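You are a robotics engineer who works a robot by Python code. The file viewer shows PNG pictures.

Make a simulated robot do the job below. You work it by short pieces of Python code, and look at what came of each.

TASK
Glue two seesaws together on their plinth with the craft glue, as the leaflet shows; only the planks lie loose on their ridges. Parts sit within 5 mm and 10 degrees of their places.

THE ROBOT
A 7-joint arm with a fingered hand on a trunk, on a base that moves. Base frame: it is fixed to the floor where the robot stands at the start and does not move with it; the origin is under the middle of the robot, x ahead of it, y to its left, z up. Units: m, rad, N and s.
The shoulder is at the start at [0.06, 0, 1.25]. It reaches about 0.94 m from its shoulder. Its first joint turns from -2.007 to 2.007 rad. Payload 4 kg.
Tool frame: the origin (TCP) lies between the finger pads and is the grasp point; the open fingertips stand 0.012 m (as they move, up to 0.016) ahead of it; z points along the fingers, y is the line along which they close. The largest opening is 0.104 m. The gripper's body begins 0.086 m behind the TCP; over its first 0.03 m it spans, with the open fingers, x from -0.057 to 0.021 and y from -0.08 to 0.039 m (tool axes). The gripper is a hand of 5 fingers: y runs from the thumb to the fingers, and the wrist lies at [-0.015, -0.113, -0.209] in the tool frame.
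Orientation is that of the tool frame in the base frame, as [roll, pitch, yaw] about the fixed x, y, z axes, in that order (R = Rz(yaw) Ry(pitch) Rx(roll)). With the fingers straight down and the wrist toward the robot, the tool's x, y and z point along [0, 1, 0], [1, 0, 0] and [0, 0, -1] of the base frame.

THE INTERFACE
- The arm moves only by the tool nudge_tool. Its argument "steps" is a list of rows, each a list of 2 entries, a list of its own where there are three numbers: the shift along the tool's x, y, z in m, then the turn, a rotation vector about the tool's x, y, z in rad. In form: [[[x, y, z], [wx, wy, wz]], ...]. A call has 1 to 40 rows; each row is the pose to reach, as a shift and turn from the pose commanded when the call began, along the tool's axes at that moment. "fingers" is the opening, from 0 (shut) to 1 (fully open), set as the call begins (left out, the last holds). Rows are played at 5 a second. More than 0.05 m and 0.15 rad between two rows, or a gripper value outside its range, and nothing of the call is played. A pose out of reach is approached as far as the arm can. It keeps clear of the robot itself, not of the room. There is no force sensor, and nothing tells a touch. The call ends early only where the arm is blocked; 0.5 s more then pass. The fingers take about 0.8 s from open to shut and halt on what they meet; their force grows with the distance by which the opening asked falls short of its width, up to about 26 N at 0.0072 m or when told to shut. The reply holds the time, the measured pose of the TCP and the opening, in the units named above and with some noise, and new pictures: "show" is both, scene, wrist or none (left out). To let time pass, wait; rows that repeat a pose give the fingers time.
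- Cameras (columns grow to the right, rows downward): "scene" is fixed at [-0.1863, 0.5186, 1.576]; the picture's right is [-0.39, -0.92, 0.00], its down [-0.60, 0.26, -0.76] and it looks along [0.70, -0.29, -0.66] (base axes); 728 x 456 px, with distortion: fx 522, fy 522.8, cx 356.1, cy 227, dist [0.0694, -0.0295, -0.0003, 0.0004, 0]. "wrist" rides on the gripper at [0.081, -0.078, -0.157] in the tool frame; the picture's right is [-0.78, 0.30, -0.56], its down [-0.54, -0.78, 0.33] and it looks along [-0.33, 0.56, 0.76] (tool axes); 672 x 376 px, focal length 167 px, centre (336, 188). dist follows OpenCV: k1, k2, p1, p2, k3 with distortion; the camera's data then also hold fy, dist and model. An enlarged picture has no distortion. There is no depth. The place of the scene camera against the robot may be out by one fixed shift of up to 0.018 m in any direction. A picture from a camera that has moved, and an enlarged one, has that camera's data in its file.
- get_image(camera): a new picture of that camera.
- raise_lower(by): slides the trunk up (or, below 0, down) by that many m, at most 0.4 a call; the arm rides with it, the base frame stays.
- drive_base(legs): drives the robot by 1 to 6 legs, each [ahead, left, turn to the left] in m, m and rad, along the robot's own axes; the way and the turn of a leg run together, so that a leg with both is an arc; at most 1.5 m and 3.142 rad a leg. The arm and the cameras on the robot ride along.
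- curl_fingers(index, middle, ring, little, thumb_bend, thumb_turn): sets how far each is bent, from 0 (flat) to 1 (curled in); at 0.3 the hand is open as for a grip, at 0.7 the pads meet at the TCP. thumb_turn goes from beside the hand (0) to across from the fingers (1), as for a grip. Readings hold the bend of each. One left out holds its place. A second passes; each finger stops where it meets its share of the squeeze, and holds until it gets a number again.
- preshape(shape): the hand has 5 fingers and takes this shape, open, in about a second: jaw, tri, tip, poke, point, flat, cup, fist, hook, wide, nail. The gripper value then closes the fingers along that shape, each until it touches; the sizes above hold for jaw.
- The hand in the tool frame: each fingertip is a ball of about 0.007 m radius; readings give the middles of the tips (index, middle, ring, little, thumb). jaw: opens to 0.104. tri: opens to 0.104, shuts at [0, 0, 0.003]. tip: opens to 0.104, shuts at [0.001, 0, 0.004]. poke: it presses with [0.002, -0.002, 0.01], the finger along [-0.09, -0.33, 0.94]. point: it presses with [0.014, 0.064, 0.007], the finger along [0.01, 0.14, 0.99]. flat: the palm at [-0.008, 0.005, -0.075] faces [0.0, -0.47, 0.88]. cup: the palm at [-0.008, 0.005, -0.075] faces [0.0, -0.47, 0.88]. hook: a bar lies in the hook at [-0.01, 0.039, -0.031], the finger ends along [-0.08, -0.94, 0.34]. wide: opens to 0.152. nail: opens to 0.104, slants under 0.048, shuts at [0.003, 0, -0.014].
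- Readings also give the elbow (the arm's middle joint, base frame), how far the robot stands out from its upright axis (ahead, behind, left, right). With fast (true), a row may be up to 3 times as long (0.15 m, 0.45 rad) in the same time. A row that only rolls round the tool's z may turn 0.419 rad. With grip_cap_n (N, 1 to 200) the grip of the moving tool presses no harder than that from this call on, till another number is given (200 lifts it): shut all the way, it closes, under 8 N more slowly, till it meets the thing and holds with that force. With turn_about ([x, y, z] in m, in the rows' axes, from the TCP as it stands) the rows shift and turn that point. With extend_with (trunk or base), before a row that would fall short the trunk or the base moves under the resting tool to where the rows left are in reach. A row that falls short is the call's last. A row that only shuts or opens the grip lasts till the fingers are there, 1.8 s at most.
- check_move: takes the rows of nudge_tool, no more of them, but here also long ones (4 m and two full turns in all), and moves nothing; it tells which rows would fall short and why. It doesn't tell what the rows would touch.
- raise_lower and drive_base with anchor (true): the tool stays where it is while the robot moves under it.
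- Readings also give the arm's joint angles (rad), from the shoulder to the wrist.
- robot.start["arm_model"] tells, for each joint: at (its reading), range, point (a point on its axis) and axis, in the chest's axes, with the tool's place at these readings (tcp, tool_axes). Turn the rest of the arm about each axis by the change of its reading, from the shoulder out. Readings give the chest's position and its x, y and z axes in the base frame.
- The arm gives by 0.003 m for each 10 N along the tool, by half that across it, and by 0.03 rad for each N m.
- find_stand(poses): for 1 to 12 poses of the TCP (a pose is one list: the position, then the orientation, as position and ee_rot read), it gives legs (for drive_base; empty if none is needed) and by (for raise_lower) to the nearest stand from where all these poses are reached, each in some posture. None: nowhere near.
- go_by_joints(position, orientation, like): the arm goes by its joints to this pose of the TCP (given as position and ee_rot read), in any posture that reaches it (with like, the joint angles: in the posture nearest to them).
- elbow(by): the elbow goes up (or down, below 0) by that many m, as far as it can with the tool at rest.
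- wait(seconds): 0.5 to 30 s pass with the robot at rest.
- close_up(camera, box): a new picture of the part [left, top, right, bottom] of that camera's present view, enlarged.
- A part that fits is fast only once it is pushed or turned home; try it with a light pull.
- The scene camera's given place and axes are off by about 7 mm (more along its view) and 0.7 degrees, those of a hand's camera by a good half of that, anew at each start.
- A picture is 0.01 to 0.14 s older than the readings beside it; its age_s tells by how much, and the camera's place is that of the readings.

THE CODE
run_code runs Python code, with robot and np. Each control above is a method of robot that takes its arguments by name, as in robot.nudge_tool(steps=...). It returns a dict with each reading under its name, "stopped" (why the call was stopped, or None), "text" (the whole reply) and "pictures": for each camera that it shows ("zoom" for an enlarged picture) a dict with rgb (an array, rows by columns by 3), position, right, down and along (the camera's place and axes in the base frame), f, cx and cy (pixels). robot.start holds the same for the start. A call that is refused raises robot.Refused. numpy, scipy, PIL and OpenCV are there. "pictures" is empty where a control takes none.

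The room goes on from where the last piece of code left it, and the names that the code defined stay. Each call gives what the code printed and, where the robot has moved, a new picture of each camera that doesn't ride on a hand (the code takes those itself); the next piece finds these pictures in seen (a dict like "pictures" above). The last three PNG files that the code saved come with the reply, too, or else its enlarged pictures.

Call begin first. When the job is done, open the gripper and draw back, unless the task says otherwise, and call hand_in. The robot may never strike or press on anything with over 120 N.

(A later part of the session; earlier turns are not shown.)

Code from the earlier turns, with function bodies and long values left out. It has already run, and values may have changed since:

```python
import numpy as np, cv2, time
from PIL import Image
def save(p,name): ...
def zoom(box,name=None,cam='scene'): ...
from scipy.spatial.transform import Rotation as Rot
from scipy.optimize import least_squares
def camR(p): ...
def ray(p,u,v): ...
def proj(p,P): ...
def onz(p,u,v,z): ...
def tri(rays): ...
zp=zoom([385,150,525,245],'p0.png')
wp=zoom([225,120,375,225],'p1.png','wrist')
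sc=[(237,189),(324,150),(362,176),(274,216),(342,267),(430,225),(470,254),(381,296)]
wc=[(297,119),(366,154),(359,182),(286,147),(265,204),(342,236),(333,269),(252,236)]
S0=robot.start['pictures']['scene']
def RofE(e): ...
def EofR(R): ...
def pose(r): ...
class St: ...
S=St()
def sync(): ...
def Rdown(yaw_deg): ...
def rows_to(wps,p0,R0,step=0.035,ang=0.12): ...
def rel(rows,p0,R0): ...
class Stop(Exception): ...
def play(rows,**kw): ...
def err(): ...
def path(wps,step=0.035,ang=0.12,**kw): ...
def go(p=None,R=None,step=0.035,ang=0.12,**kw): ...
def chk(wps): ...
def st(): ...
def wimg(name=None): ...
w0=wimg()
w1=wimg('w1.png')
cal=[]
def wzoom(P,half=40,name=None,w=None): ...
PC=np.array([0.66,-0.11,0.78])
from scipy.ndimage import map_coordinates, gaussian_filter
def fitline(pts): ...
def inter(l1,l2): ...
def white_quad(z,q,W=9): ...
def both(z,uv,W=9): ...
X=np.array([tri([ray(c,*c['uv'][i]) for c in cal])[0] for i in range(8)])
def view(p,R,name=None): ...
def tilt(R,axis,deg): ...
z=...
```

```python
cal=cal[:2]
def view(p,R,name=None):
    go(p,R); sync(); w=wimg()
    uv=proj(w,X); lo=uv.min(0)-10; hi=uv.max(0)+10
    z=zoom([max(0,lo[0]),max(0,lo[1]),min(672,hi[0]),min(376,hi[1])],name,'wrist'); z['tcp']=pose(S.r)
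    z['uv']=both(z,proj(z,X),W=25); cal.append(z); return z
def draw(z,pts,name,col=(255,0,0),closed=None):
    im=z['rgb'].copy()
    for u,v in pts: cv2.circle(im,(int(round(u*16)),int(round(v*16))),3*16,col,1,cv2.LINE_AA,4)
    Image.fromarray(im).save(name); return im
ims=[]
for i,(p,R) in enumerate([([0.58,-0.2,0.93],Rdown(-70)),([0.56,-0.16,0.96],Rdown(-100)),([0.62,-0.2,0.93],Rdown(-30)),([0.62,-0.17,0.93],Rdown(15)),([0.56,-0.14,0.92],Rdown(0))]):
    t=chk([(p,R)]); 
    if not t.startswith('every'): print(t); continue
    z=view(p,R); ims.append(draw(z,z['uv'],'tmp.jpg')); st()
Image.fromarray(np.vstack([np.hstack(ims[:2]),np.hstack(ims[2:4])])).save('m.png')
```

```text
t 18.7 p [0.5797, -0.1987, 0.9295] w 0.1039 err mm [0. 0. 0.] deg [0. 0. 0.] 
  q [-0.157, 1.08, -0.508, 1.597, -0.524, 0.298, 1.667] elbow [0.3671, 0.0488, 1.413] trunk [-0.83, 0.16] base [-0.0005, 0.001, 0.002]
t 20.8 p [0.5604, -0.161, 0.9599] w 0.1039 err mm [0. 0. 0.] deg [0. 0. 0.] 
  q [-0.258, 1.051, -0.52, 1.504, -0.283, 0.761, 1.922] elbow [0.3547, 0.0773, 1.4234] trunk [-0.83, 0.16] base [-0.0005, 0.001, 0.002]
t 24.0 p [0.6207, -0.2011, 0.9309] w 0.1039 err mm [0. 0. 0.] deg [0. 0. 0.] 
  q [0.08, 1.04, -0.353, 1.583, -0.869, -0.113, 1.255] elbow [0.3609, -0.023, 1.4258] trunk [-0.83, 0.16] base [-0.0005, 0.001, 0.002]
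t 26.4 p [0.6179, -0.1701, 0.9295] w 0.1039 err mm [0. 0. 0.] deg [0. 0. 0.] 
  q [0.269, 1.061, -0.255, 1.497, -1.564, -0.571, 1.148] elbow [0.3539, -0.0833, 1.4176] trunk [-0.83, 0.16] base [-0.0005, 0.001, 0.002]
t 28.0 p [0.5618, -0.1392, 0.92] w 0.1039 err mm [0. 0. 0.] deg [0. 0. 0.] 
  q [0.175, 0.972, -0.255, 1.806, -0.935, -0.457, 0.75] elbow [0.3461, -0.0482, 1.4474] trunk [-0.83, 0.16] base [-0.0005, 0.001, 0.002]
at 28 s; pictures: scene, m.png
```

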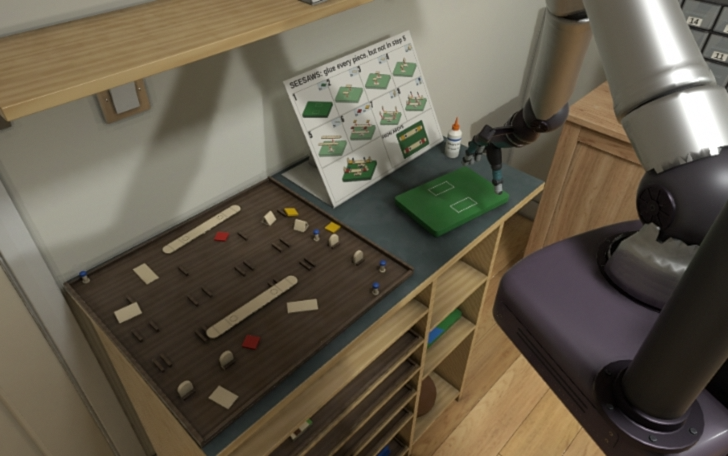

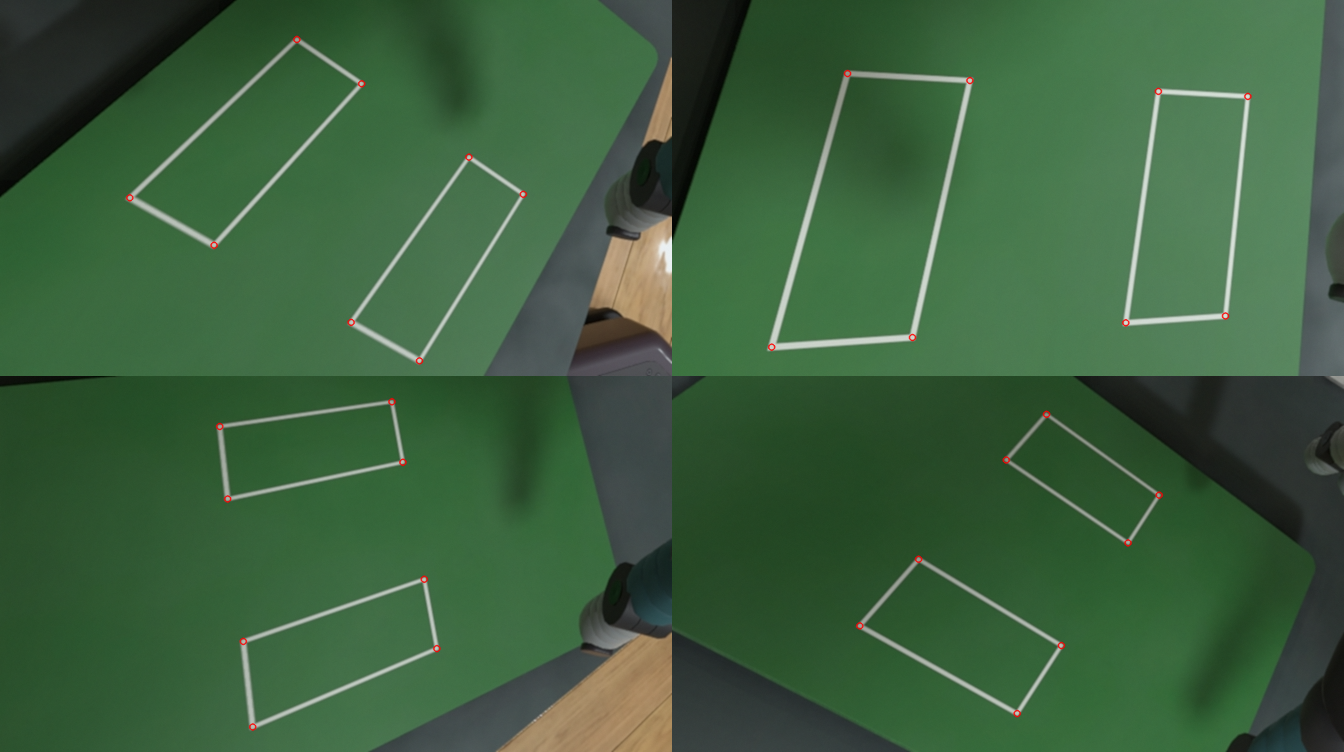

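```python
ims=[]
for i,(p,R) in enumerate([([0.56,-0.16,0.94],tilt(Rdown(0),[0,1,0],-28)),([0.60,-0.15,0.94],tilt(Rdown(0),[1,0,0],-25)),([0.60,-0.22,0.95],tilt(Rdown(0),[1,0,0],25)),([0.62,-0.19,0.95],tilt(Rdown(-20),[0,1,0],18))]):
    t=chk([(p,R)]); 
    if not t.startswith('every'): print(t); continue
    z=view(p,R); ims.append(draw(z,z['uv'],'tmp.jpg')); st()
Image.fromarray(np.vstack([np.hstack(ims[:2]),np.hstack(ims[-2:])])).save('m.png')
def corr(p,d):
    q=dict(p); R=camR(p); R2=R@Rot.from_rotvec(d[3:6]).as_matrix()
    q['position']=np.array(p['position'])+R@d[:3]; q['right'],q['down'],q['along']=R2.T; return q
def res(x):
    P=x[6:30].reshape(8,3)
    return np.concatenate([((proj(corr(c,x[:6]),P)-c['uv'])/c['f']*250).ravel() for c in cal])
sol=least_squares(res,np.r_[np.zeros(6),X.ravel()],x_scale=0.01)
print(sol.x[:3]*1000,np.degrees(sol.x[3:6]));print(sol.x[6:].reshape(8,3))
print(np.sqrt((sol.fun.reshape(len(cal),-1)**2).mean(1)))
```

```text
t 30.8 p [0.56, -0.1592, 0.9397] w 0.1039 err mm [0. 0. 0.] deg [0. 0. 0.] 
  q [0.216, 1.108, -0.33, 1.96, -0.489, -1.169, 0.333] elbow [0.3677, -0.0672, 1.4071] trunk [-0.83, 0.16] base [-0.0005, 0.001, 0.002]
t 33.7 p [0.598, -0.1512, 0.9382] w 0.1039 err mm [0. 0. 0.] deg [0. 0. 0.] 
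  q [-0.244, 1.047, -0.539, 1.765, -0.159, -0.274, 0.134] elbow [0.3538, 0.076, 1.4237] trunk [-0.83, 0.16] base [-0.0005, 0.001, 0.002]
t 37.0 p [0.6002, -0.2205, 0.9511] w 0.1039 err mm [0. 0. 0.] deg [0. 0. 0.] 
  q [1.265, 1.494, 1.131, 1.353, -0.735, 0.552, -0.269] elbow [0.1674, -0.3313, 1.2712] trunk [-0.83, 0.16] base [-0.0005, 0.001, 0.002]
t 39.8 p [0.6224, -0.1904, 0.9491] w 0.1039 err mm [0. 0. 0.] deg [0. 0. 0.] 
  q [0.595, 1.075, 0.464, 1.349, -0.96, 0.586, 0.653] elbow [0.3159, -0.1714, 1.4161] trunk [-0.83, 0.16] base [-0.0005, 0.001, 0.002]
[-2.3014 -0.9726 -2.2712] [ 0.6158 -0.5121 -1.477 ]
[[ 0.6484 -0.0628  0.8402]
 [ 0.6606 -0.1195  0.8406]
 [ 0.6341 -0.1251  0.8407]
 [ 0.6219 -0.0684  0.8404]
 [ 0.5741 -0.0786  0.8408]
 [ 0.5863 -0.1353  0.841 ]
 [ 0.5599 -0.1409  0.8413]
 [ 0.5478 -0.0843  0.8411]]
[0.5802 0.4992 0.6477 0.8764 0.8425 0.8625 0.2699 0.6877 0.1897 0.3115 0.3962]
at 40 s; pictures: scene, m.png
```

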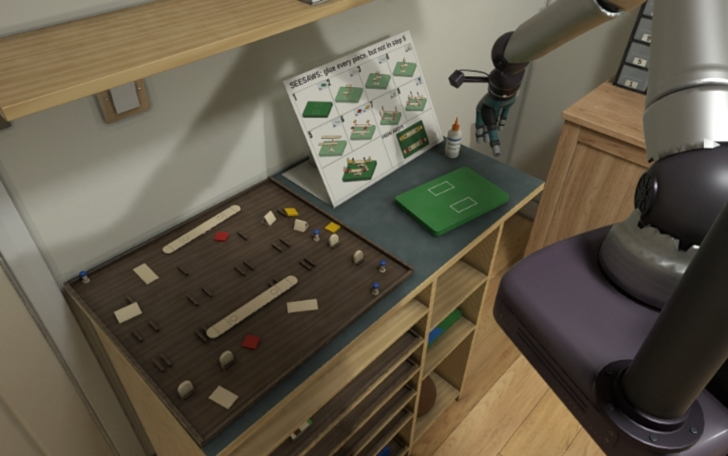

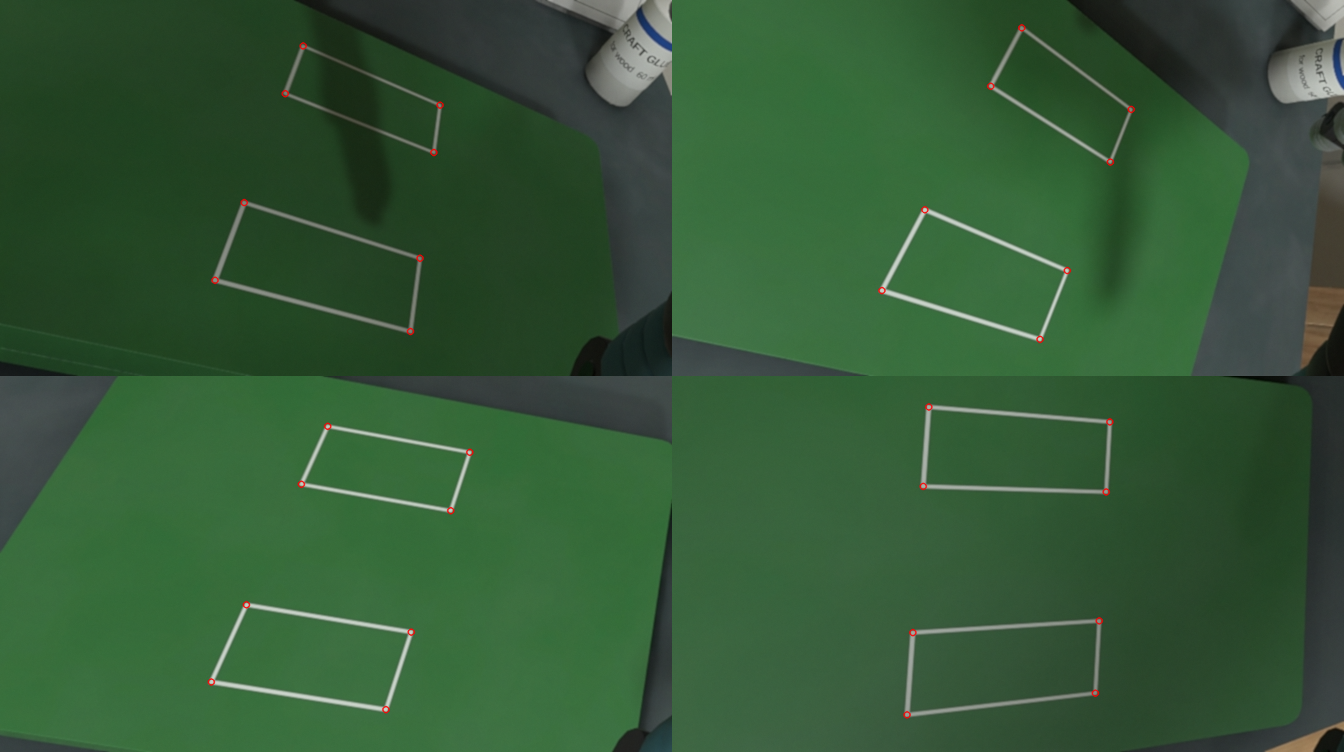

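```python
def corr(p,d):
    q=dict(p); R=camR(p); R2=R@Rot.from_rotvec(d[3:6]).as_matrix()
    q['position']=np.array(p['position'])+R@d[:3]; q['right'],q['down'],q['along']=R2.T
    if len(d)>6:
        q['f']=p['f']*(1+d[6])
        if 'fy' in p: q['fy']=p['fy']*(1+d[6])
    if len(d)>7:
        q['cx']=p['cx']+d[7]*p['f']; q['cy']=p['cy']+d[8]*p['f']
    return q
def rects(a):
    cx,cy,cz,th,L,W,D=a; u=np.array([np.cos(th),np.sin(th),0]);v=np.array([-np.sin(th),np.cos(th),0]);c=np.array([cx,cy,cz])
    return np.array([c+u*(s*D/2+i*W/2)+v*j*L/2 for s in (1,-1) for i,j in((1,1),(1,-1),(-1,-1),(-1,1))])
for nd in (6,7,9):
    def res(x):
        P=rects(x[nd:])
        return np.concatenate([((proj(corr(c,x[:nd]),P)-c['uv'])/c['f']*250).ravel() for c in cal])
    sol=least_squares(res,np.r_[np.zeros(nd),[0.604,-0.10,0.84,0.21,0.058,0.027,0.076]],x_scale=0.01)
    print(nd,sol.x[:3]*1000,np.degrees(sol.x[3:6]),sol.x[6:nd],sol.x[nd:])
    print(np.sqrt((sol.fun.reshape(len(cal),-1)**2).mean(1)))
    print(sol.fun.reshape(len(cal),8,2).mean(1).round(2).tolist())
for c in cal[2:]:
    p,R=c['tcp']; print((R.T@(c['position']-p)), Rot.from_matrix(R.T@camR(c)).as_rotvec())
```

```text
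6 [-2.113  -0.6122 -2.1092] [ 0.6542 -0.5252 -1.3688] [] [ 0.6042 -0.102   0.8409  0.2099  0.0579  0.027   0.0758]
[0.595  0.5034 0.6505 0.8831 0.8466 0.865  0.2144 0.7245 0.2061 0.2785 0.4242]
[[0.67, 0.5], [-0.17, -0.67], [0.65, -0.51], [-1.14, 0.49], [0.76, 0.91], [-0.44, -1.12], [-0.13, 0.25], [0.65, 0.51], [-0.15, -0.11], [-0.16, -0.3], [-0.58, 0.07]]
7 [-2.5885 -0.9431 -0.7436] [ 0.612  -0.3721 -1.382 ] [-0.01] [ 0.6042 -0.1019  0.8408  0.2091  0.058   0.027   0.0759]
[0.61   0.5134 0.5777 0.8219 0.858  0.8533 0.2824 0.7082 0.2446 0.3318 0.3786]
[[0.6, 0.59], [-0.17, -0.69], [0.59, -0.44], [-1.08, 0.35], [0.73, 0.95], [-0.4, -1.12], [-0.24, 0.29], [0.67, 0.46], [-0.16, -0.04], [-0.04, -0.43], [-0.5, 0.05]]
9 [-2.9873 -0.9659  0.7992] [ 0.3643 -0.5282 -1.409 ] [-0.0138 -0.0042  0.0047] [ 0.6043 -0.1019  0.841   0.2085  0.0579  0.027   0.0759]
[0.6146 0.506  0.5451 0.8071 0.8507 0.843  0.2876 0.7209 0.2625 0.3689 0.3894]
[[0.56, 0.63], [-0.16, -0.68], [0.56, -0.41], [-1.07, 0.34], [0.73, 0.94], [-0.39, -1.1], [-0.23, 0.3], [0.71, 0.45], [-0.17, -0.03], [-0.01, -0.48], [-0.52, 0.04]]
[ 0.0802 -0.0782 -0.1575] [-0.6734  0.6708  2.5074]
[ 0.0809 -0.0774 -0.1589] [-0.677   0.6711  2.5035]
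[ 0.0815 -0.079  -0.1571] [-0.6716  0.6736  2.5069]
[ 0.0803 -0.0785 -0.155 ] [-0.6764  0.6725  2.506 ]
[ 0.0796 -0.0789 -0.1572] [-0.6727  0.6706  2.508 ]
[ 0.0819 -0.0789 -0.1559] [-0.6748  0.6697  2.508 ]
[ 0.0811 -0.0777 -0.1586] [-0.6741  0.6727  2.5069]
[ 0.0807 -0.0783 -0.1569] [-0.672   0.6704  2.5042]
[ 0.0799 -0.0797 -0.1575] [-0.6758  0.6741  2.5089]
at 40 s; pictures: none, as the robot has not moved
```

```python
def res(x):
    P=rects(x[6:])
    return np.concatenate([((proj(corr(c,x[:6]),P)-c['uv'])/c['f']*250).ravel() for c in cal])
sol=least_squares(res,np.r_[np.zeros(6),[0.604,-0.10,0.84,0.21,0.058,0.027,0.076]],x_scale=0.01)
DW=sol.x[:6].copy(); PL=sol.x[6:].copy(); X=rects(PL)
go([0.60,-0.17,0.92],Rdown(0)); st()
w=wimg(); uv=proj(w,X); lo=uv.min(0)-10; hi=uv.max(0)+10; box=[lo[0],lo[1],hi[0],hi[1]]
for i in range(8):
    z=zoom(box,None,'wrist'); uv=both(z,proj(corr(z,DW),X),W=12)
    r=robot.wait(seconds=0.5)
    print(r['clock'],r['position'],r['ee_rot'],z['position'],uv.mean(0).round(2),(uv-proj(corr(z,DW),X)).mean(0).round(2),z['f'])
```

```text
t 41.4 p [0.5986, -0.1691, 0.921] w 0.1039 err mm [-1.4  0.9  1. ] deg [-0.11 -0.09  0.01] 
  q [0.473, 1.002, 0.082, 1.648, -1.103, -0.222, 0.703] elbow [0.3244, -0.1323, 1.4382] trunk [-0.83, 0.16] base [-0.0005, 0.001, 0.002]
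41.9 [0.5988, -0.169, 0.9211] [3.14, 0.002, 1.571] [ 0.5202 -0.0874  1.0773] [363.46 187.3 ] [-0.56 -4.64] 616.2
42.4 [0.5988, -0.169, 0.9211] [3.14, 0.002, 1.571] [ 0.5204 -0.0872  1.0774] [363.35 187.9 ] [-0.59 -4.33] 616.2
42.9 [0.5988, -0.169, 0.9211] [3.14, 0.002, 1.571] [ 0.5205 -0.0872  1.0774] [363.22 187.93] [-0.56 -4.47] 616.2
43.5 [0.5988, -0.169, 0.9211] [3.14, 0.002, 1.571] [ 0.5205 -0.0872  1.0774] [363.21 187.86] [-0.57 -4.51] 616.2
44.0 [0.5988, -0.169, 0.9211] [3.14, 0.002, 1.571] [ 0.5205 -0.0872  1.0774] [363.21 187.86] [-0.58 -4.54] 616.2
44.5 [0.5988, -0.169, 0.9211] [3.14, 0.002, 1.571] [ 0.5205 -0.0872  1.0774] [363.21 187.86] [-0.58 -4.51] 616.2
45.0 [0.5988, -0.169, 0.9211] [3.14, 0.002, 1.571] [ 0.5205 -0.0872  1.0774] [363.22 187.85] [-0.57 -4.52] 616.2
45.5 [0.5988, -0.169, 0.9211] [3.14, 0.002, 1.571] [ 0.5205 -0.0872  1.0774] [363.2  187.87] [-0.59 -4.53] 616.2
at 45 s; pictures: scene, 123_zoom.png, 125_zoom.png, 127_zoom.png
```

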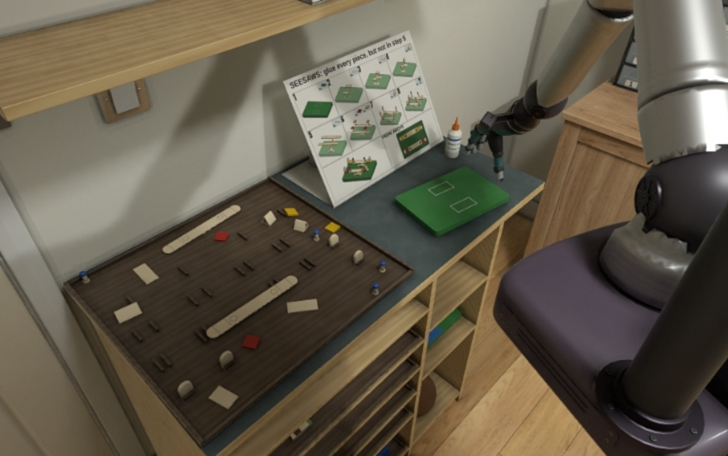

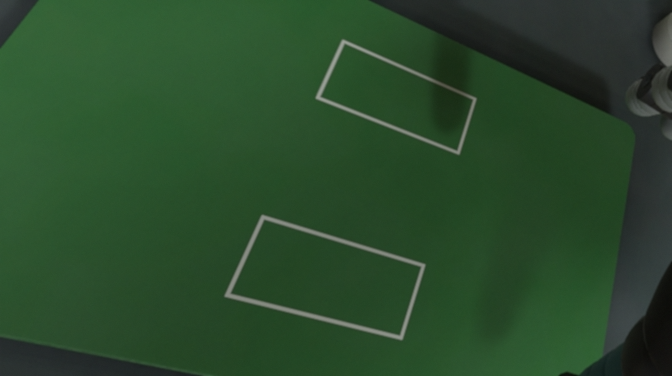

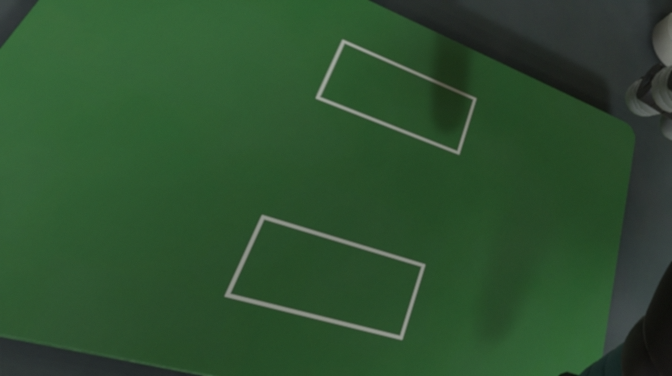

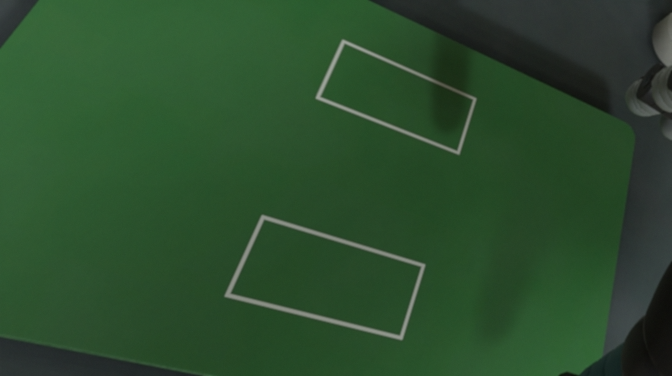

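```python
z['uv']=uv; z['tcp']=pose(r); cal.append(z)
cmds=[([0.58,-0.2,0.93],Rdown(-70)),([0.56,-0.16,0.96],Rdown(-100)),([0.62,-0.2,0.93],Rdown(-30)),([0.62,-0.17,0.93],Rdown(15)),([0.56,-0.14,0.92],Rdown(0)),([0.56,-0.16,0.94],tilt(Rdown(0),[0,1,0],-28)),([0.60,-0.15,0.94],tilt(Rdown(0),[1,0,0],-25)),([0.60,-0.22,0.95],tilt(Rdown(0),[1,0,0],25)),([0.62,-0.19,0.95],tilt(Rdown(-20),[0,1,0],18)),([0.60,-0.17,0.92],Rdown(0))]
C=cal[2:]
MT=np.mean([c['tcp'][1].T@(c['position']-c['tcp'][0]) for c in C],0); MR=Rot.from_matrix([c['tcp'][1].T@camR(c) for c in C]).mean().as_matrix()
def withpose(c,p,R):
    q=dict(c);q['position']=p+R@MT;q['right'],q['down'],q['along']=(R@MR).T;return q
def avgpose(a,b,w=0.5):
    q=dict(a);q['position']=a['position']*(1-w)+w*b['position'];Rm=Rot.from_matrix([camR(a),camR(b)]).mean([1-w,w]).as_matrix();q['right'],q['down'],q['along']=Rm.T;return q
T=[withpose(c,*c['tcp']) for c in C]
for nm,CC in dict(cam=C,tcp=T,avg=[avgpose(a,b) for a,b in zip(C,T)],cmd=[withpose(c,np.array(p),R) for c,(p,R) in zip(C,cmds)]).items():
    def res(x):
        P=rects(x[6:])
        return np.concatenate([((proj(corr(c,x[:6]),P)-c['uv'])/c['f']*250).ravel() for c in CC])
    sol=least_squares(res,np.r_[np.zeros(6),PL],x_scale=0.01)
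    print(nm,sol.x[:3]*1000,np.degrees(sol.x[3:6]),sol.x[6:]); print('   ',np.sqrt((sol.fun.reshape(len(CC),-1)**2).mean(1)).round(2))
```

```text
cam [ 0.7054  2.2582 -1.4734] [ 1.2118 -1.1727 -1.2244] [ 0.6038 -0.1018  0.8415  0.2162  0.0577  0.0269  0.0756]
    [0.62 0.65 0.46 1.16 0.1  0.69 0.41 0.18 0.38 1.07]
tcp [ 1.2126 -2.2922 -1.6015] [ 0.0942 -0.7777 -0.1475] [ 0.6063 -0.1025  0.842   0.1892  0.0579  0.027   0.0759]
    [0.55 0.44 0.43 0.61 0.13 0.5  0.98 0.5  0.93 0.75]
avg [ 0.9008  0.0675 -1.4526] [ 0.6615 -0.9686 -0.6797] [ 0.605  -0.1022  0.8418  0.2027  0.0578  0.0269  0.0757]
    [0.56 0.47 0.37 0.65 0.11 0.38 0.67 0.3  0.55 0.78]
cmd [ 0.9901  6.8282 -4.2974] [ 2.3061 -0.9249 -0.4887] [ 0.6049 -0.1016  0.8429  0.2146  0.0578  0.0271  0.0761]
    [1.43 0.66 1.28 0.92 1.02 0.83 0.7  0.62 1.56 1.28]
at 45 s; pictures: none, as the robot has not moved
```

```python
CC=[avgpose(a,b) for a,b in zip(C,T)]
def res(x):
    P=rects(x[6:])
    return np.concatenate([((proj(corr(c,x[:6]),P)-c['uv'])/c['f']*250/2).ravel() for c in CC+cal[:2]]+[x[:3]/0.004,x[3:6]/np.radians(0.5)])
sol=least_squares(res,np.r_[np.zeros(6),PL],x_scale=0.01)
DW=sol.x[:6].copy(); PL=sol.x[6:].copy(); X=rects(PL); print(DW[:3]*1000,np.degrees(DW[3:]),PL)
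def wraw(z):
    # raw wrist picture -> averaged with TCP reading (no mount correction)
    z=dict(z); z['tcp']=pose(S.r); return avgpose(z,withpose(z,*z['tcp']))
def wshot(box,name=None): return wraw(zoom(box,name,'wrist'))
surv=[]
go([0.52,-0.05,0.98],Rdown(10))
for i,(p,R) in enumerate([([0.55,0.08,0.96],Rdown(15)),([0.55,0.30,0.96],Rdown(25)),([0.42,0.36,0.96],Rdown(10))]):
    t=chk([(p,R)]); 
    if not t.startswith('every'): print(t); continue
    go(p,R); sync(); st()
    surv.append(wshot([30,20,370,210],f's{i}.png'))
```

```text
[-0.7122 -0.4294 -1.3697] [ 0.4345 -0.5087 -0.3569] [ 0.6055 -0.1026  0.8415  0.1937  0.0577  0.0269  0.0757]
t 49.7 p [0.5516, 0.0827, 0.9609] w 0.1039 err mm [0. 0. 0.] deg [0. 0. 0.] 
  q [-0.194, 0.801, -0.108, 1.951, -0.52, -0.291, 0.435] elbow [0.3086, 0.049, 1.4923] trunk [-0.83, 0.16] base [-0.0005, 0.001, 0.002]
t 52.0 p [0.5455, 0.299, 0.9604] w 0.1039 err mm [0. 0. 0.] deg [0. 0. 0.] 
  q [-0.663, 0.897, -0.157, 1.705, -0.255, -0.098, 0.431] elbow [0.2791, 0.1674, 1.4675] trunk [-0.83, 0.16] base [-0.0005, 0.001, 0.002]
t 53.9 p [0.421, 0.3597, 0.9598] w 0.1039 err mm [0. 0. 0.] deg [0. 0. 0.] 
  q [-1.426, 0.969, -0.642, 1.878, 0.251, -0.019, 0.702] elbow [0.0975, 0.2867, 1.4478] trunk [-0.83, 0.16] base [-0.0005, 0.001, 0.002]
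at 54 s; pictures: scene, s0.png, s1.png, s2.png
```

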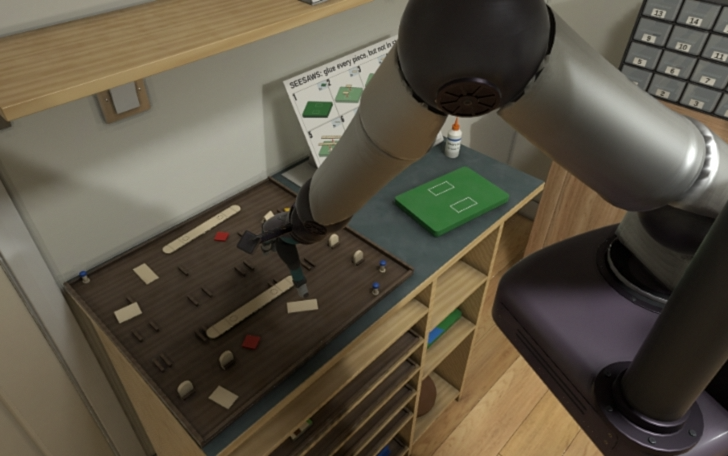

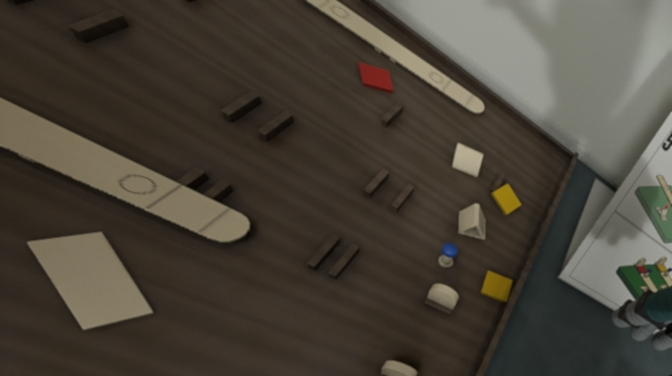

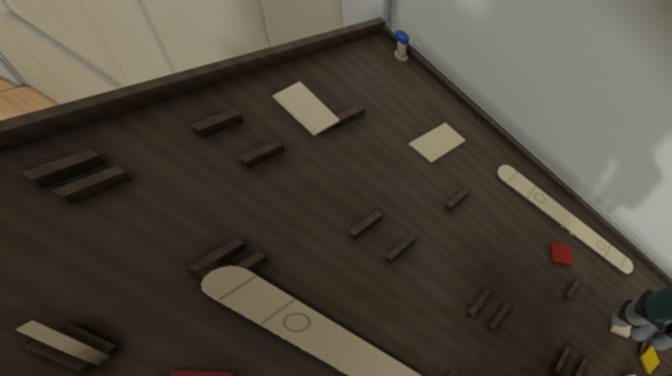

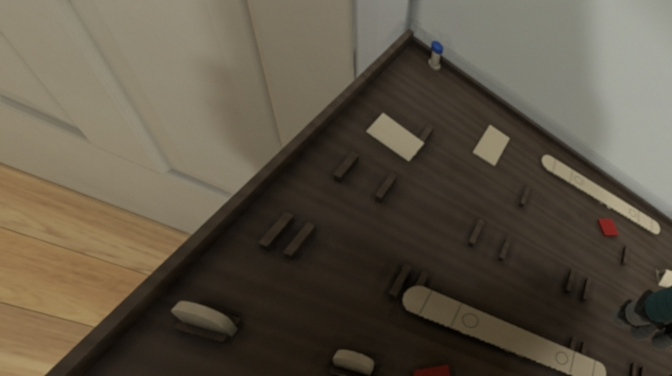

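```python
surv.append(wshot([130,130,400,300],'s3.png'))
go([0.44,0.10,0.98],Rdown(10)); sync(); surv.append(wshot([100,80,380,260],'s4.png'))
go([0.64,0.10,0.97],Rdown(10)); sync(); st(); surv.append(wshot([130,90,380,260],'s5.png'))
go([0.52,-0.05,1.0],Rdown(0)); go([0.42,-0.28,1.0],Rdown(-10)); sync()
SZ=[]
for x0 in range(50,430,95):
    for y0 in range(180,420,60):
        SZ.append(zoom([x0,y0,x0+120,y0+75]))
print(len(SZ))
```

```text
t 59.0 p [0.6428, 0.0974, 0.9724] w 0.1039 err mm [0. 0. 0.] deg [0. 0. 0.] 
  q [-0.152, 0.899, -0.03, 1.635, -0.799, -0.063, 0.782] elbow [0.331, 0.04, 1.4652] trunk [-0.83, 0.16] base [-0.0005, 0.001, 0.002]
16
at 64 s; pictures: scene, s3.png, s4.png, s5.png
```

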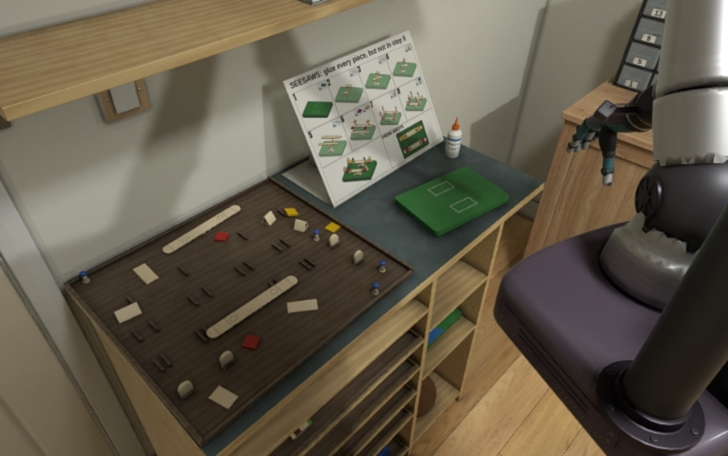

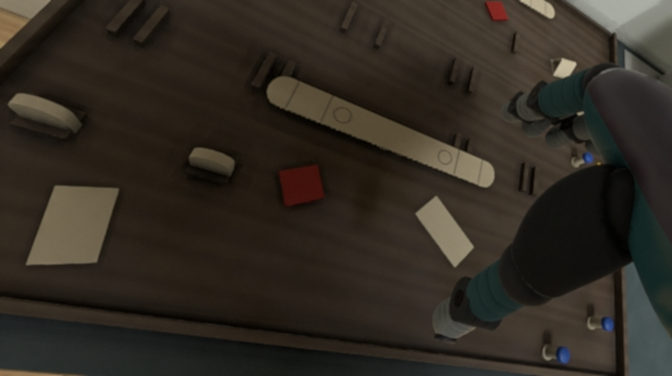

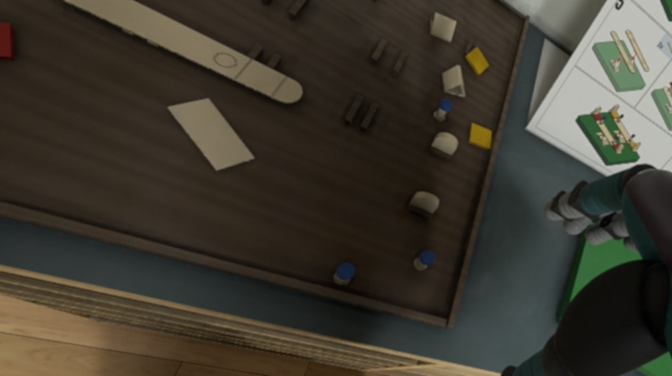

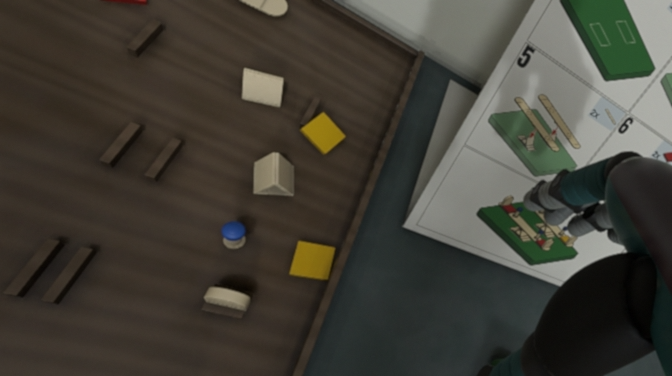

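```python
obs={'redF':{'S':(222,236.5),0:(376,77),1:(561,254),2:(608,228)},
'redN':{'S':(251,342),3:(301,185)},
'yel1':{'S':(291,212),0:(506,199),4:(477,61),5:(323,133)},
'yel2':{'S':(332.5,227.5),0:(497,287),4:(481,136),5:(313,261)},
'plA':{'S':(146,273),1:(438,142),2:(491,145)},
'plB':{'S':(128,312),1:(307,107),2:(395,136)},
'plC':{'S':(302,305.5),0:(91,276),3:(445,231),4:(210,133)},
'plD':{'S':(223,398),3:(75,222)},
'peg1':{'S':(84,274),1:(402,38),2:(437,47)},
'peg2':{'S':(316,232),0:(450,250),4:(444,105),5:(234,230)},
'peg3':{'S':(382.5,263.5),3:(608,324),4:(427,258)},
'peg4':{'S':(375.5,286),3:(563,355),4:(346,271)}}
names=list(obs)
P0=np.array([onz(S0,*obs[n]['S'],0.83) for n in names])
def res(x):
    ds=x[:6];P=x[6:].reshape(-1,3);out=[]
    Sc=corr(S0,ds)
    for n,p in zip(names,P):
        for k,uv in obs[n].items():
            c=Sc if k=='S' else corr(surv[k],DW)
            out.append((proj(c,p)[0]-uv)/(0.7 if k=='S' else 2))
    out.append(((proj(corr(zp,ds),X)-zp['uv'])/4).ravel())
    out.append(ds[:3]/0.015);out.append(ds[3:]/0.015)
    return np.concatenate(out)
sol=least_squares(res,np.r_[np.zeros(6),P0.ravel()],x_scale=0.01)
DS=sol.x[:6].copy();print(DS[:3]*1000,np.degrees(DS[3:]),np.sqrt((sol.fun**2).mean()))
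RP=dict(zip(names,sol.x[6:].reshape(-1,3)))
for n in names: print(n,RP[n])
```

```text
[ 12.1425 -12.5051  -8.0266] [-0.086   1.2001  0.3019] 0.32301158606840474
redF [0.6985 0.4214 0.826 ]
redN [0.4024 0.4384 0.8255]
yel1 [0.7151 0.2585 0.829 ]
yel2 [0.6303 0.1901 0.8263]
plA [0.6495 0.5836 0.8255]
plB [0.5562 0.6258 0.8295]
plC [0.445  0.3281 0.8254]
plD [0.317  0.5081 0.8221]
peg1 [0.6744 0.6893 0.8447]
peg2 [0.6107 0.2364 0.8447]
peg3 [0.4681 0.1469 0.8456]
peg4 [0.4193 0.1861 0.8447]
at 64 s; pictures: none, as the robot has not moved
```

```python
def ortho(pics,c,size,z,res=0.0005,grid=0.05,name=None,marks=()):
    # top-down: x up, y left
    if isinstance(pics,dict): pics=[pics]
    sx,sy=size if np.ndim(size) else (size,size)
    H,W=int(sx/res),int(sy/res)
    xs=c[0]+sx/2-np.arange(H)*res; ys=c[1]+sy/2-np.arange(W)*res
    G=np.stack(np.meshgrid(xs,ys,indexing='ij')+[np.full((H,W),z)] if isinstance(np.meshgrid(xs,ys),list) else list(np.meshgrid(xs,ys,indexing='ij'))+[np.full((H,W),z)],-1).reshape(-1,3)
    out=np.zeros((H,W,3),np.uint8)
    for p in pics:
        uv=proj(p,G).reshape(H,W,2).astype(np.float32)
        h,w=p['rgb'].shape[:2]; ok=(uv[...,0]>=0)&(uv[...,0]<=w-1)&(uv[...,1]>=0)&(uv[...,1]<=h-1)
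        im=cv2.remap(p['rgb'],uv[...,0],uv[...,1],cv2.INTER_LINEAR); out[ok]=im[ok]
    out=np.clip(255*(out/255.)**0.7,0,255).astype(np.uint8)
    def px(P): return ((ys[0]-P[1])/res,(xs[0]-P[0])/res)
    if grid:
        for gx in np.arange(np.ceil(xs[-1]/grid),np.floor(xs[0]/grid)+1)*grid:
            for gy in np.arange(np.ceil(ys[-1]/grid),np.floor(ys[0]/grid)+1)*grid:
                u,v=px((gx,gy)); cv2.drawMarker(out,(int(round(u)),int(round(v))),(0,255,255),cv2.MARKER_CROSS,5)
            cv2.putText(out,f'{gx:.2f}',(0,int(px((gx,0))[1])+4),0,0.38,(0,255,255))
        for gy in np.arange(np.ceil(ys[-1]/grid),np.floor(ys[0]/grid)+1)*grid:
            cv2.putText(out,f'{gy:.2f}',(int(px((0,gy))[0])-14,H-3),0,0.38,(0,255,255))
    for m in marks:
        pts=np.array([px(P) for P in np.atleast_2d(m)])
        if len(pts)==1: cv2.drawMarker(out,tuple(pts[0].round().astype(int)),(255,0,255),cv2.MARKER_TILTED_CROSS,7)
        else: cv2.polylines(out,[(pts*16).round().astype(np.int32)],True,(255,0,255),1,cv2.LINE_AA,4)
    if name: Image.fromarray(out).save(name)
    return out
def sshot(box,name=None): return corr(zoom(box,name),DS)
_=ortho([corr(S0,DS)]+[corr(z,DS) for z in SZ],(0.53,0.42),(0.62,0.70),0.825,0.0006,name='o0.png')
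_=ortho([corr(S0,DS),sshot([330,130,550,260])],(0.66,-0.06),(0.46,0.56),0.82,0.0006,name='o1.png')
zb=sshot([420,112,490,162],'b0.png')
```

```text
at 64 s; pictures: o0.png, o1.png, b0.png
```

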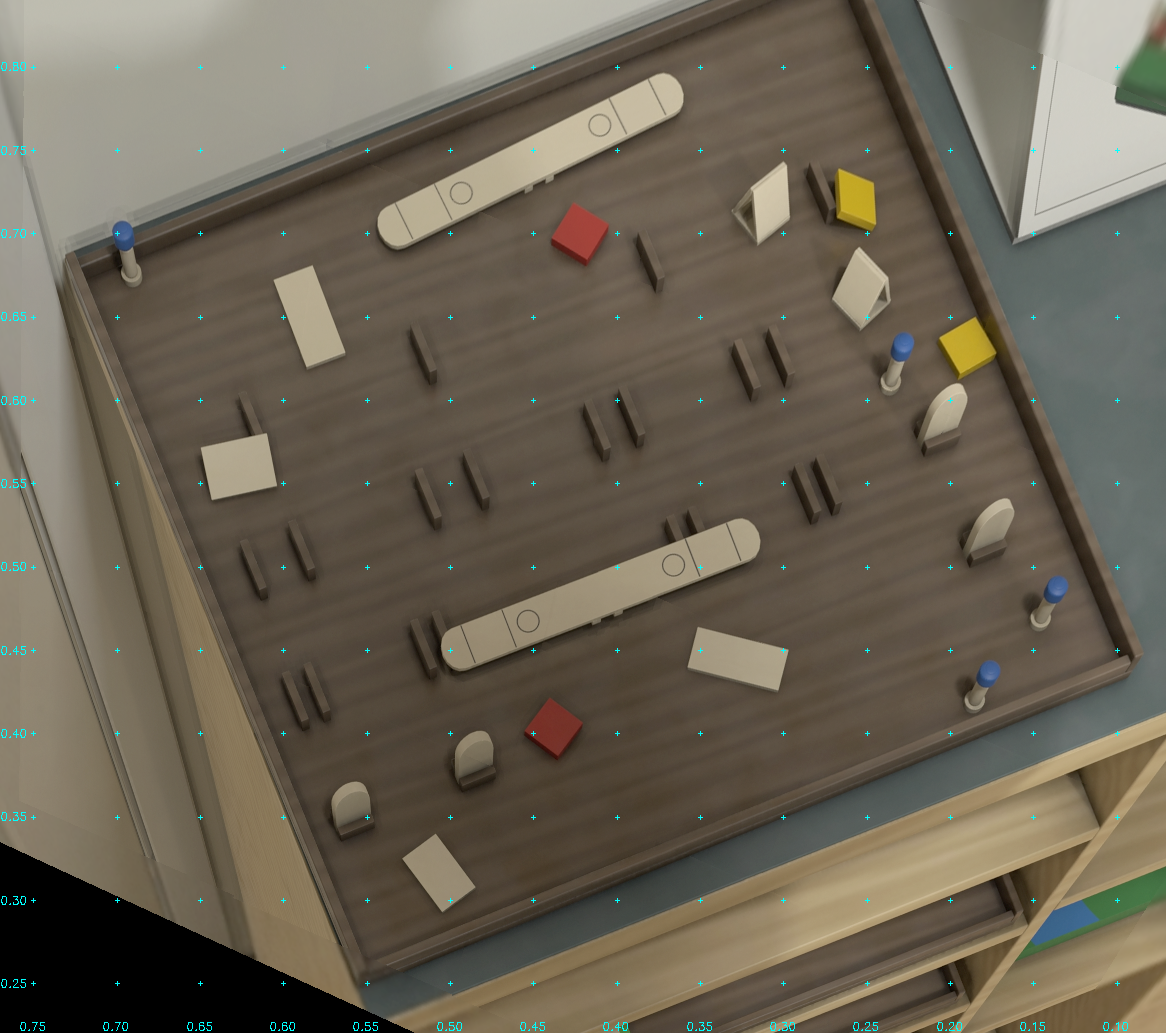

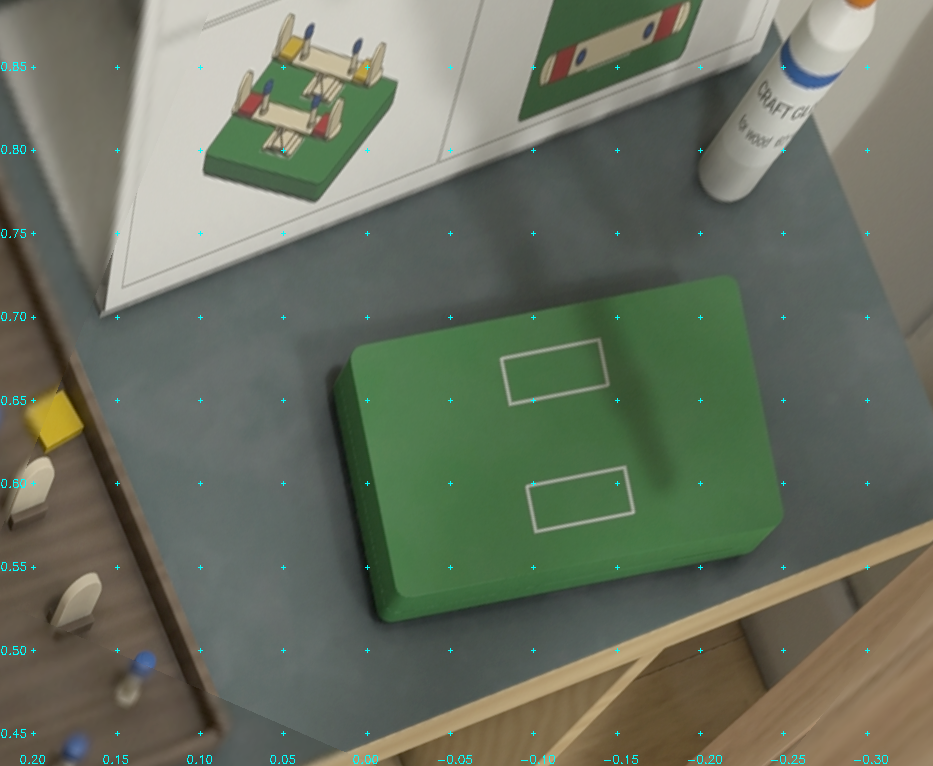

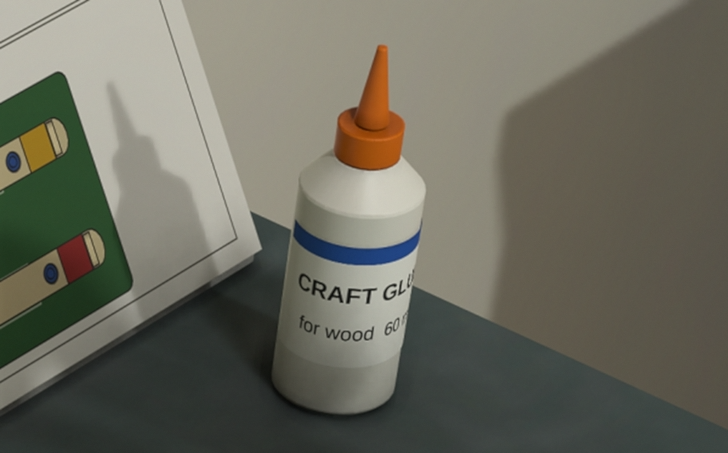

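```python
def box(L,W,H,z0=0): return np.array([[i*L/2,j*W/2,z0+k*H] for i in(-1,1) for j in(-1,1) for k in(0,1)])
def Tm(x):  # x,y,z,rx,ry,yaw
    return np.array(x[:3]),Rot.from_rotvec([x[3],x[4],0]).as_matrix()@Rot.from_rotvec([0,0,x[5]]).as_matrix()
def xf(T,V): return V@T[1].T+T[0]
def feat(p,kind):
    k='_f'+kind
    if k not in p:
        a=gaussian_filter(p['rgb'].astype(float),(0.7,0.7,0)); R_,G_,B_=a[...,0],a[...,1],a[...,2]
        p[k]={'wood':(R_+G_+B_)/3,'red':R_-G_,'yel':(R_+G_)/2-B_,'blue':B_-R_,'woodg':R_,'white':(R_+B_)/2,'orange':R_-B_,'green':G_-(R_+B_)/2}[kind]
    return p[k]
def hull2(uv):
    idx=cv2.convexHull(uv.astype(np.float32),returnPoints=False,clockwise=False)[:,0]; h=uv[idx]
    e=np.roll(h,-1,0)-h; l=np.linalg.norm(e,axis=1); ok=l>1e-6; h,e,l=h[ok],e[ok],l[ok]
    n=np.stack([e[:,1],-e[:,0]],1)/l[:,None]
    if ((h.mean(0)-h)*n).sum()>0: n=-n
    return h,e,l,n
def edges(p,V,kind,W,mask=None,thr=3,ns=80):
    g=feat(p,kind); h,e,l,n=hull2(proj(p,V)); s=np.arange(-W,W+.01,.25); pts=[]
    cum=np.r_[0,np.cumsum(l)]
    for t in (np.arange(ns)+.5)/ns*cum[-1]:
        i=min(np.searchsorted(cum,t)-1,len(l)-1); c=h[i]+e[i]*(t-cum[i])/l[i]
        if not(2<c[0]<g.shape[1]-3 and 2<c[1]<g.shape[0]-3): continue
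        if mask is not None and mask[int(c[1]),int(c[0])]: continue
        P=c+s[:,None]*n[i]; v=map_coordinates(g,[P[:,1],P[:,0]],order=1,mode='nearest')
        d=(v[:-4]-v[4:]); 
        if d.max()<thr: continue
        # outermost strong falling edge
        pk=[j for j in range(1,len(d)-1) if d[j]>=d[j-1] and d[j]>=d[j+1] and d[j]>max(thr,0.5*d.max())]
        if not pk: continue
        j=pk[-1]; pts.append(c+n[i]*s[j+2])
    return np.array(pts).reshape(-1,2)
def sdist(p,V,pts):
    h,e,l,n=hull2(proj(p,V)); return ((pts[:,None]-h[None])*n[None]).sum(2).max(1)
def mmpx(p,P): return ((P-p['position'])@camR(p))[2]/p['f']*1000
def fit(model,x0,sig,views,kind,Ws=(4,2.5,1.5,1.0),masks=None,thr=3,fs=0.3):
    # model(x)-> list of convex vertex sets ; sig = prior sigmas (0: fixed)
    x0=np.array(x0,float);sig=np.array(sig,float);fr=sig>0;x=x0.copy()
    kinds=kind if isinstance(kind,(list,tuple)) else None
    for Wm in Ws:
        Vs=model(x); E=[]
        for vi,p in enumerate(views):
            for k,V in enumerate(Vs):
                m=mmpx(p,V.mean(0))
                if m<=0: continue
                pts=edges(p,V,kinds[k] if kinds else kind,max(2.5,Wm/m),None if masks is None else masks[vi],thr)
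                if len(pts)>5: E.append((p,k,pts,m))
        def res(y):
            xx=x0.copy();xx[fr]=x0[fr]+y*sig[fr];Vs=model(xx)
            d=np.concatenate([sdist(p,Vs[k],pts)*m for p,k,pts,m in E])/(fs*max(1,Wm/1.5))
            return np.r_[np.sign(d)*np.sqrt(np.log1p(d*d))*0.5,y]
        so=least_squares(res,(x-x0)[fr]/sig[fr],diff_step=None); x[fr]=x0[fr]+so.x*sig[fr]
    Vs=model(x); q=[(len(pts),round(float(np.median(np.abs(sdist(p,Vs[k],pts)))*m),2)) for p,k,pts,m in E]
    return x,q
def overlay(p,Vs,crop=None,pad=25,size=300,col=(255,0,255)):
    uv=np.vstack([proj(p,V) for V in Vs]); c=(uv.min(0)+uv.max(0))/2; hw=(uv.max(0)-uv.min(0)).max()/2*1.25+pad*0.2
    s=size/(2*hw); M=np.array([[s,0,size/2-s*c[0]],[0,s,size/2-s*c[1]]])
    im=cv2.warpAffine(p['rgb'],M,(size,size),flags=cv2.INTER_CUBIC); im=np.clip(255*(im/255.)**0.75,0,255).astype(np.uint8)
    for V in Vs:
        h=hull2(proj(p,V))[0]@M[:,:2].T+M[:,2]; cv2.polylines(im,[(h*16).round().astype(np.int32)],True,col,1,cv2.LINE_AA,4)
    return im
def mont(ims,name,n=4):
    h=max(i.shape[0] for i in ims);w=max(i.shape[1] for i in ims);n=min(n,len(ims))
    out=np.zeros((h*((len(ims)+n-1)//n),w*n,3),np.uint8)
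    for k,i in enumerate(ims): out[k//n*h:k//n*h+i.shape[0],k%n*w:k%n*w+i.shape[1]]=i
    Image.fromarray(out).save(name)
def szoom(P,half=0.04,name=None):
    Sc=corr(S0,DS);u,v=proj(Sc,P)[0];h=max(half*1000/mmpx(Sc,np.array(P)),30);hw=h*728/456
    return sshot([max(0,u-hw),max(0,v-h),min(728,u+hw),min(456,v+h)],name)
SV=[corr(s,DW) for s in surv]
init={'plA':([0.6495,0.5836,0.823,0,0,np.radians(-22),0.055,0.025,0.002],'wood',[1,2]),
'plC':([0.445,0.3281,0.823,0,0,np.radians(76),0.055,0.025,0.002],'wood',[0,3,4]),
'plD':([0.317,0.5081,0.822,0,0,np.radians(-36),0.04,0.025,0.002],'wood',[3]),
'plB':([0.5562,0.6258,0.827,0,0,np.radians(101),0.04,0.028,0.002],'wood',[1,2]),
'redF':([0.6985,0.4214,0.822,0,0,np.radians(-33),0.025,0.025,0.004],'red',[0,1,2]),
'redN':([0.4024,0.4384,0.822,0,0,np.radians(-42),0.025,0.025,0.004],'red',[3]),
'yel1':([0.7151,0.2585,0.825,0,0,np.radians(-10),0.025,0.025,0.004],'yel',[0,4,5]),
'yel2':([0.6303,0.1901,0.822,0,0,np.radians(27),0.025,0.025,0.004],'yel',[0,4,5])}
FP={};ims=[]
for n,(x0,kind,vs) in init.items():
    views=[szoom(x0[:3])]+[SV[i] for i in vs]
    mdl=lambda x:[xf(Tm(x),box(*x[6:9]))]
    tl=0.2 if n in('plB','yel1') else 0
    x,q=fit(mdl,x0,[.005,.005,.005,tl,tl,.3,.005,.005,.002],views,kind)
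    FP[n]=x; print(n,x[:3],np.degrees(x[3:6]).round(1),(x[6:]*1000).round(1),q)
    ims+= [overlay(v,mdl(x),size=220) for v in views[:2]]
mont(ims,'m.png',6)
```

```text
plA [0.6501 0.583  0.8236] [  0.   0. -15.] [55.5 24.1  2.7] [(12, 0.16), (16, 0.52), (19, 0.58)]
plC [0.4451 0.3275 0.8249] [ 0.   0.  75.7] [56.2 25.2  0. ] [(80, 0.07), (80, 0.14), (80, 0.22), (80, 0.38)]
plD [0.3156 0.5083 0.8228] [  0.    0.  -30.7] [39.4 29.4  2.3] [(7, 0.3), (12, 0.28)]
plB [0.5572 0.6263 0.828 ] [  4.7 -18.8 102.8] [40.3 25.3  0.5] [(80, 0.13), (31, 0.03), (80, 0.23)]
redF [0.6994 0.4224 0.8235] [  0.    0.  -31.7] [24.9 24.6  3.4] [(80, 0.11), (80, 0.24), (80, 0.3), (76, 1.08)]
redN [0.4032 0.4383 0.8228] [  0.    0.  -37.2] [25.1 25.2  3.3] [(80, 0.06), (80, 0.18)]
yel1 [0.7155 0.259  0.8276] [18.3  0.1  3.1] [25.  25.4  3.2] [(80, 0.14), (80, 0.55), (80, 0.26), (80, 0.16)]
yel2 [0.63   0.1905 0.8272] [ 0.   0.  30.1] [25.9 25.2  0.3] [(62, 0.15), (80, 0.53), (80, 0.38), (80, 0.14)]
at 64 s; pictures: m.png
```

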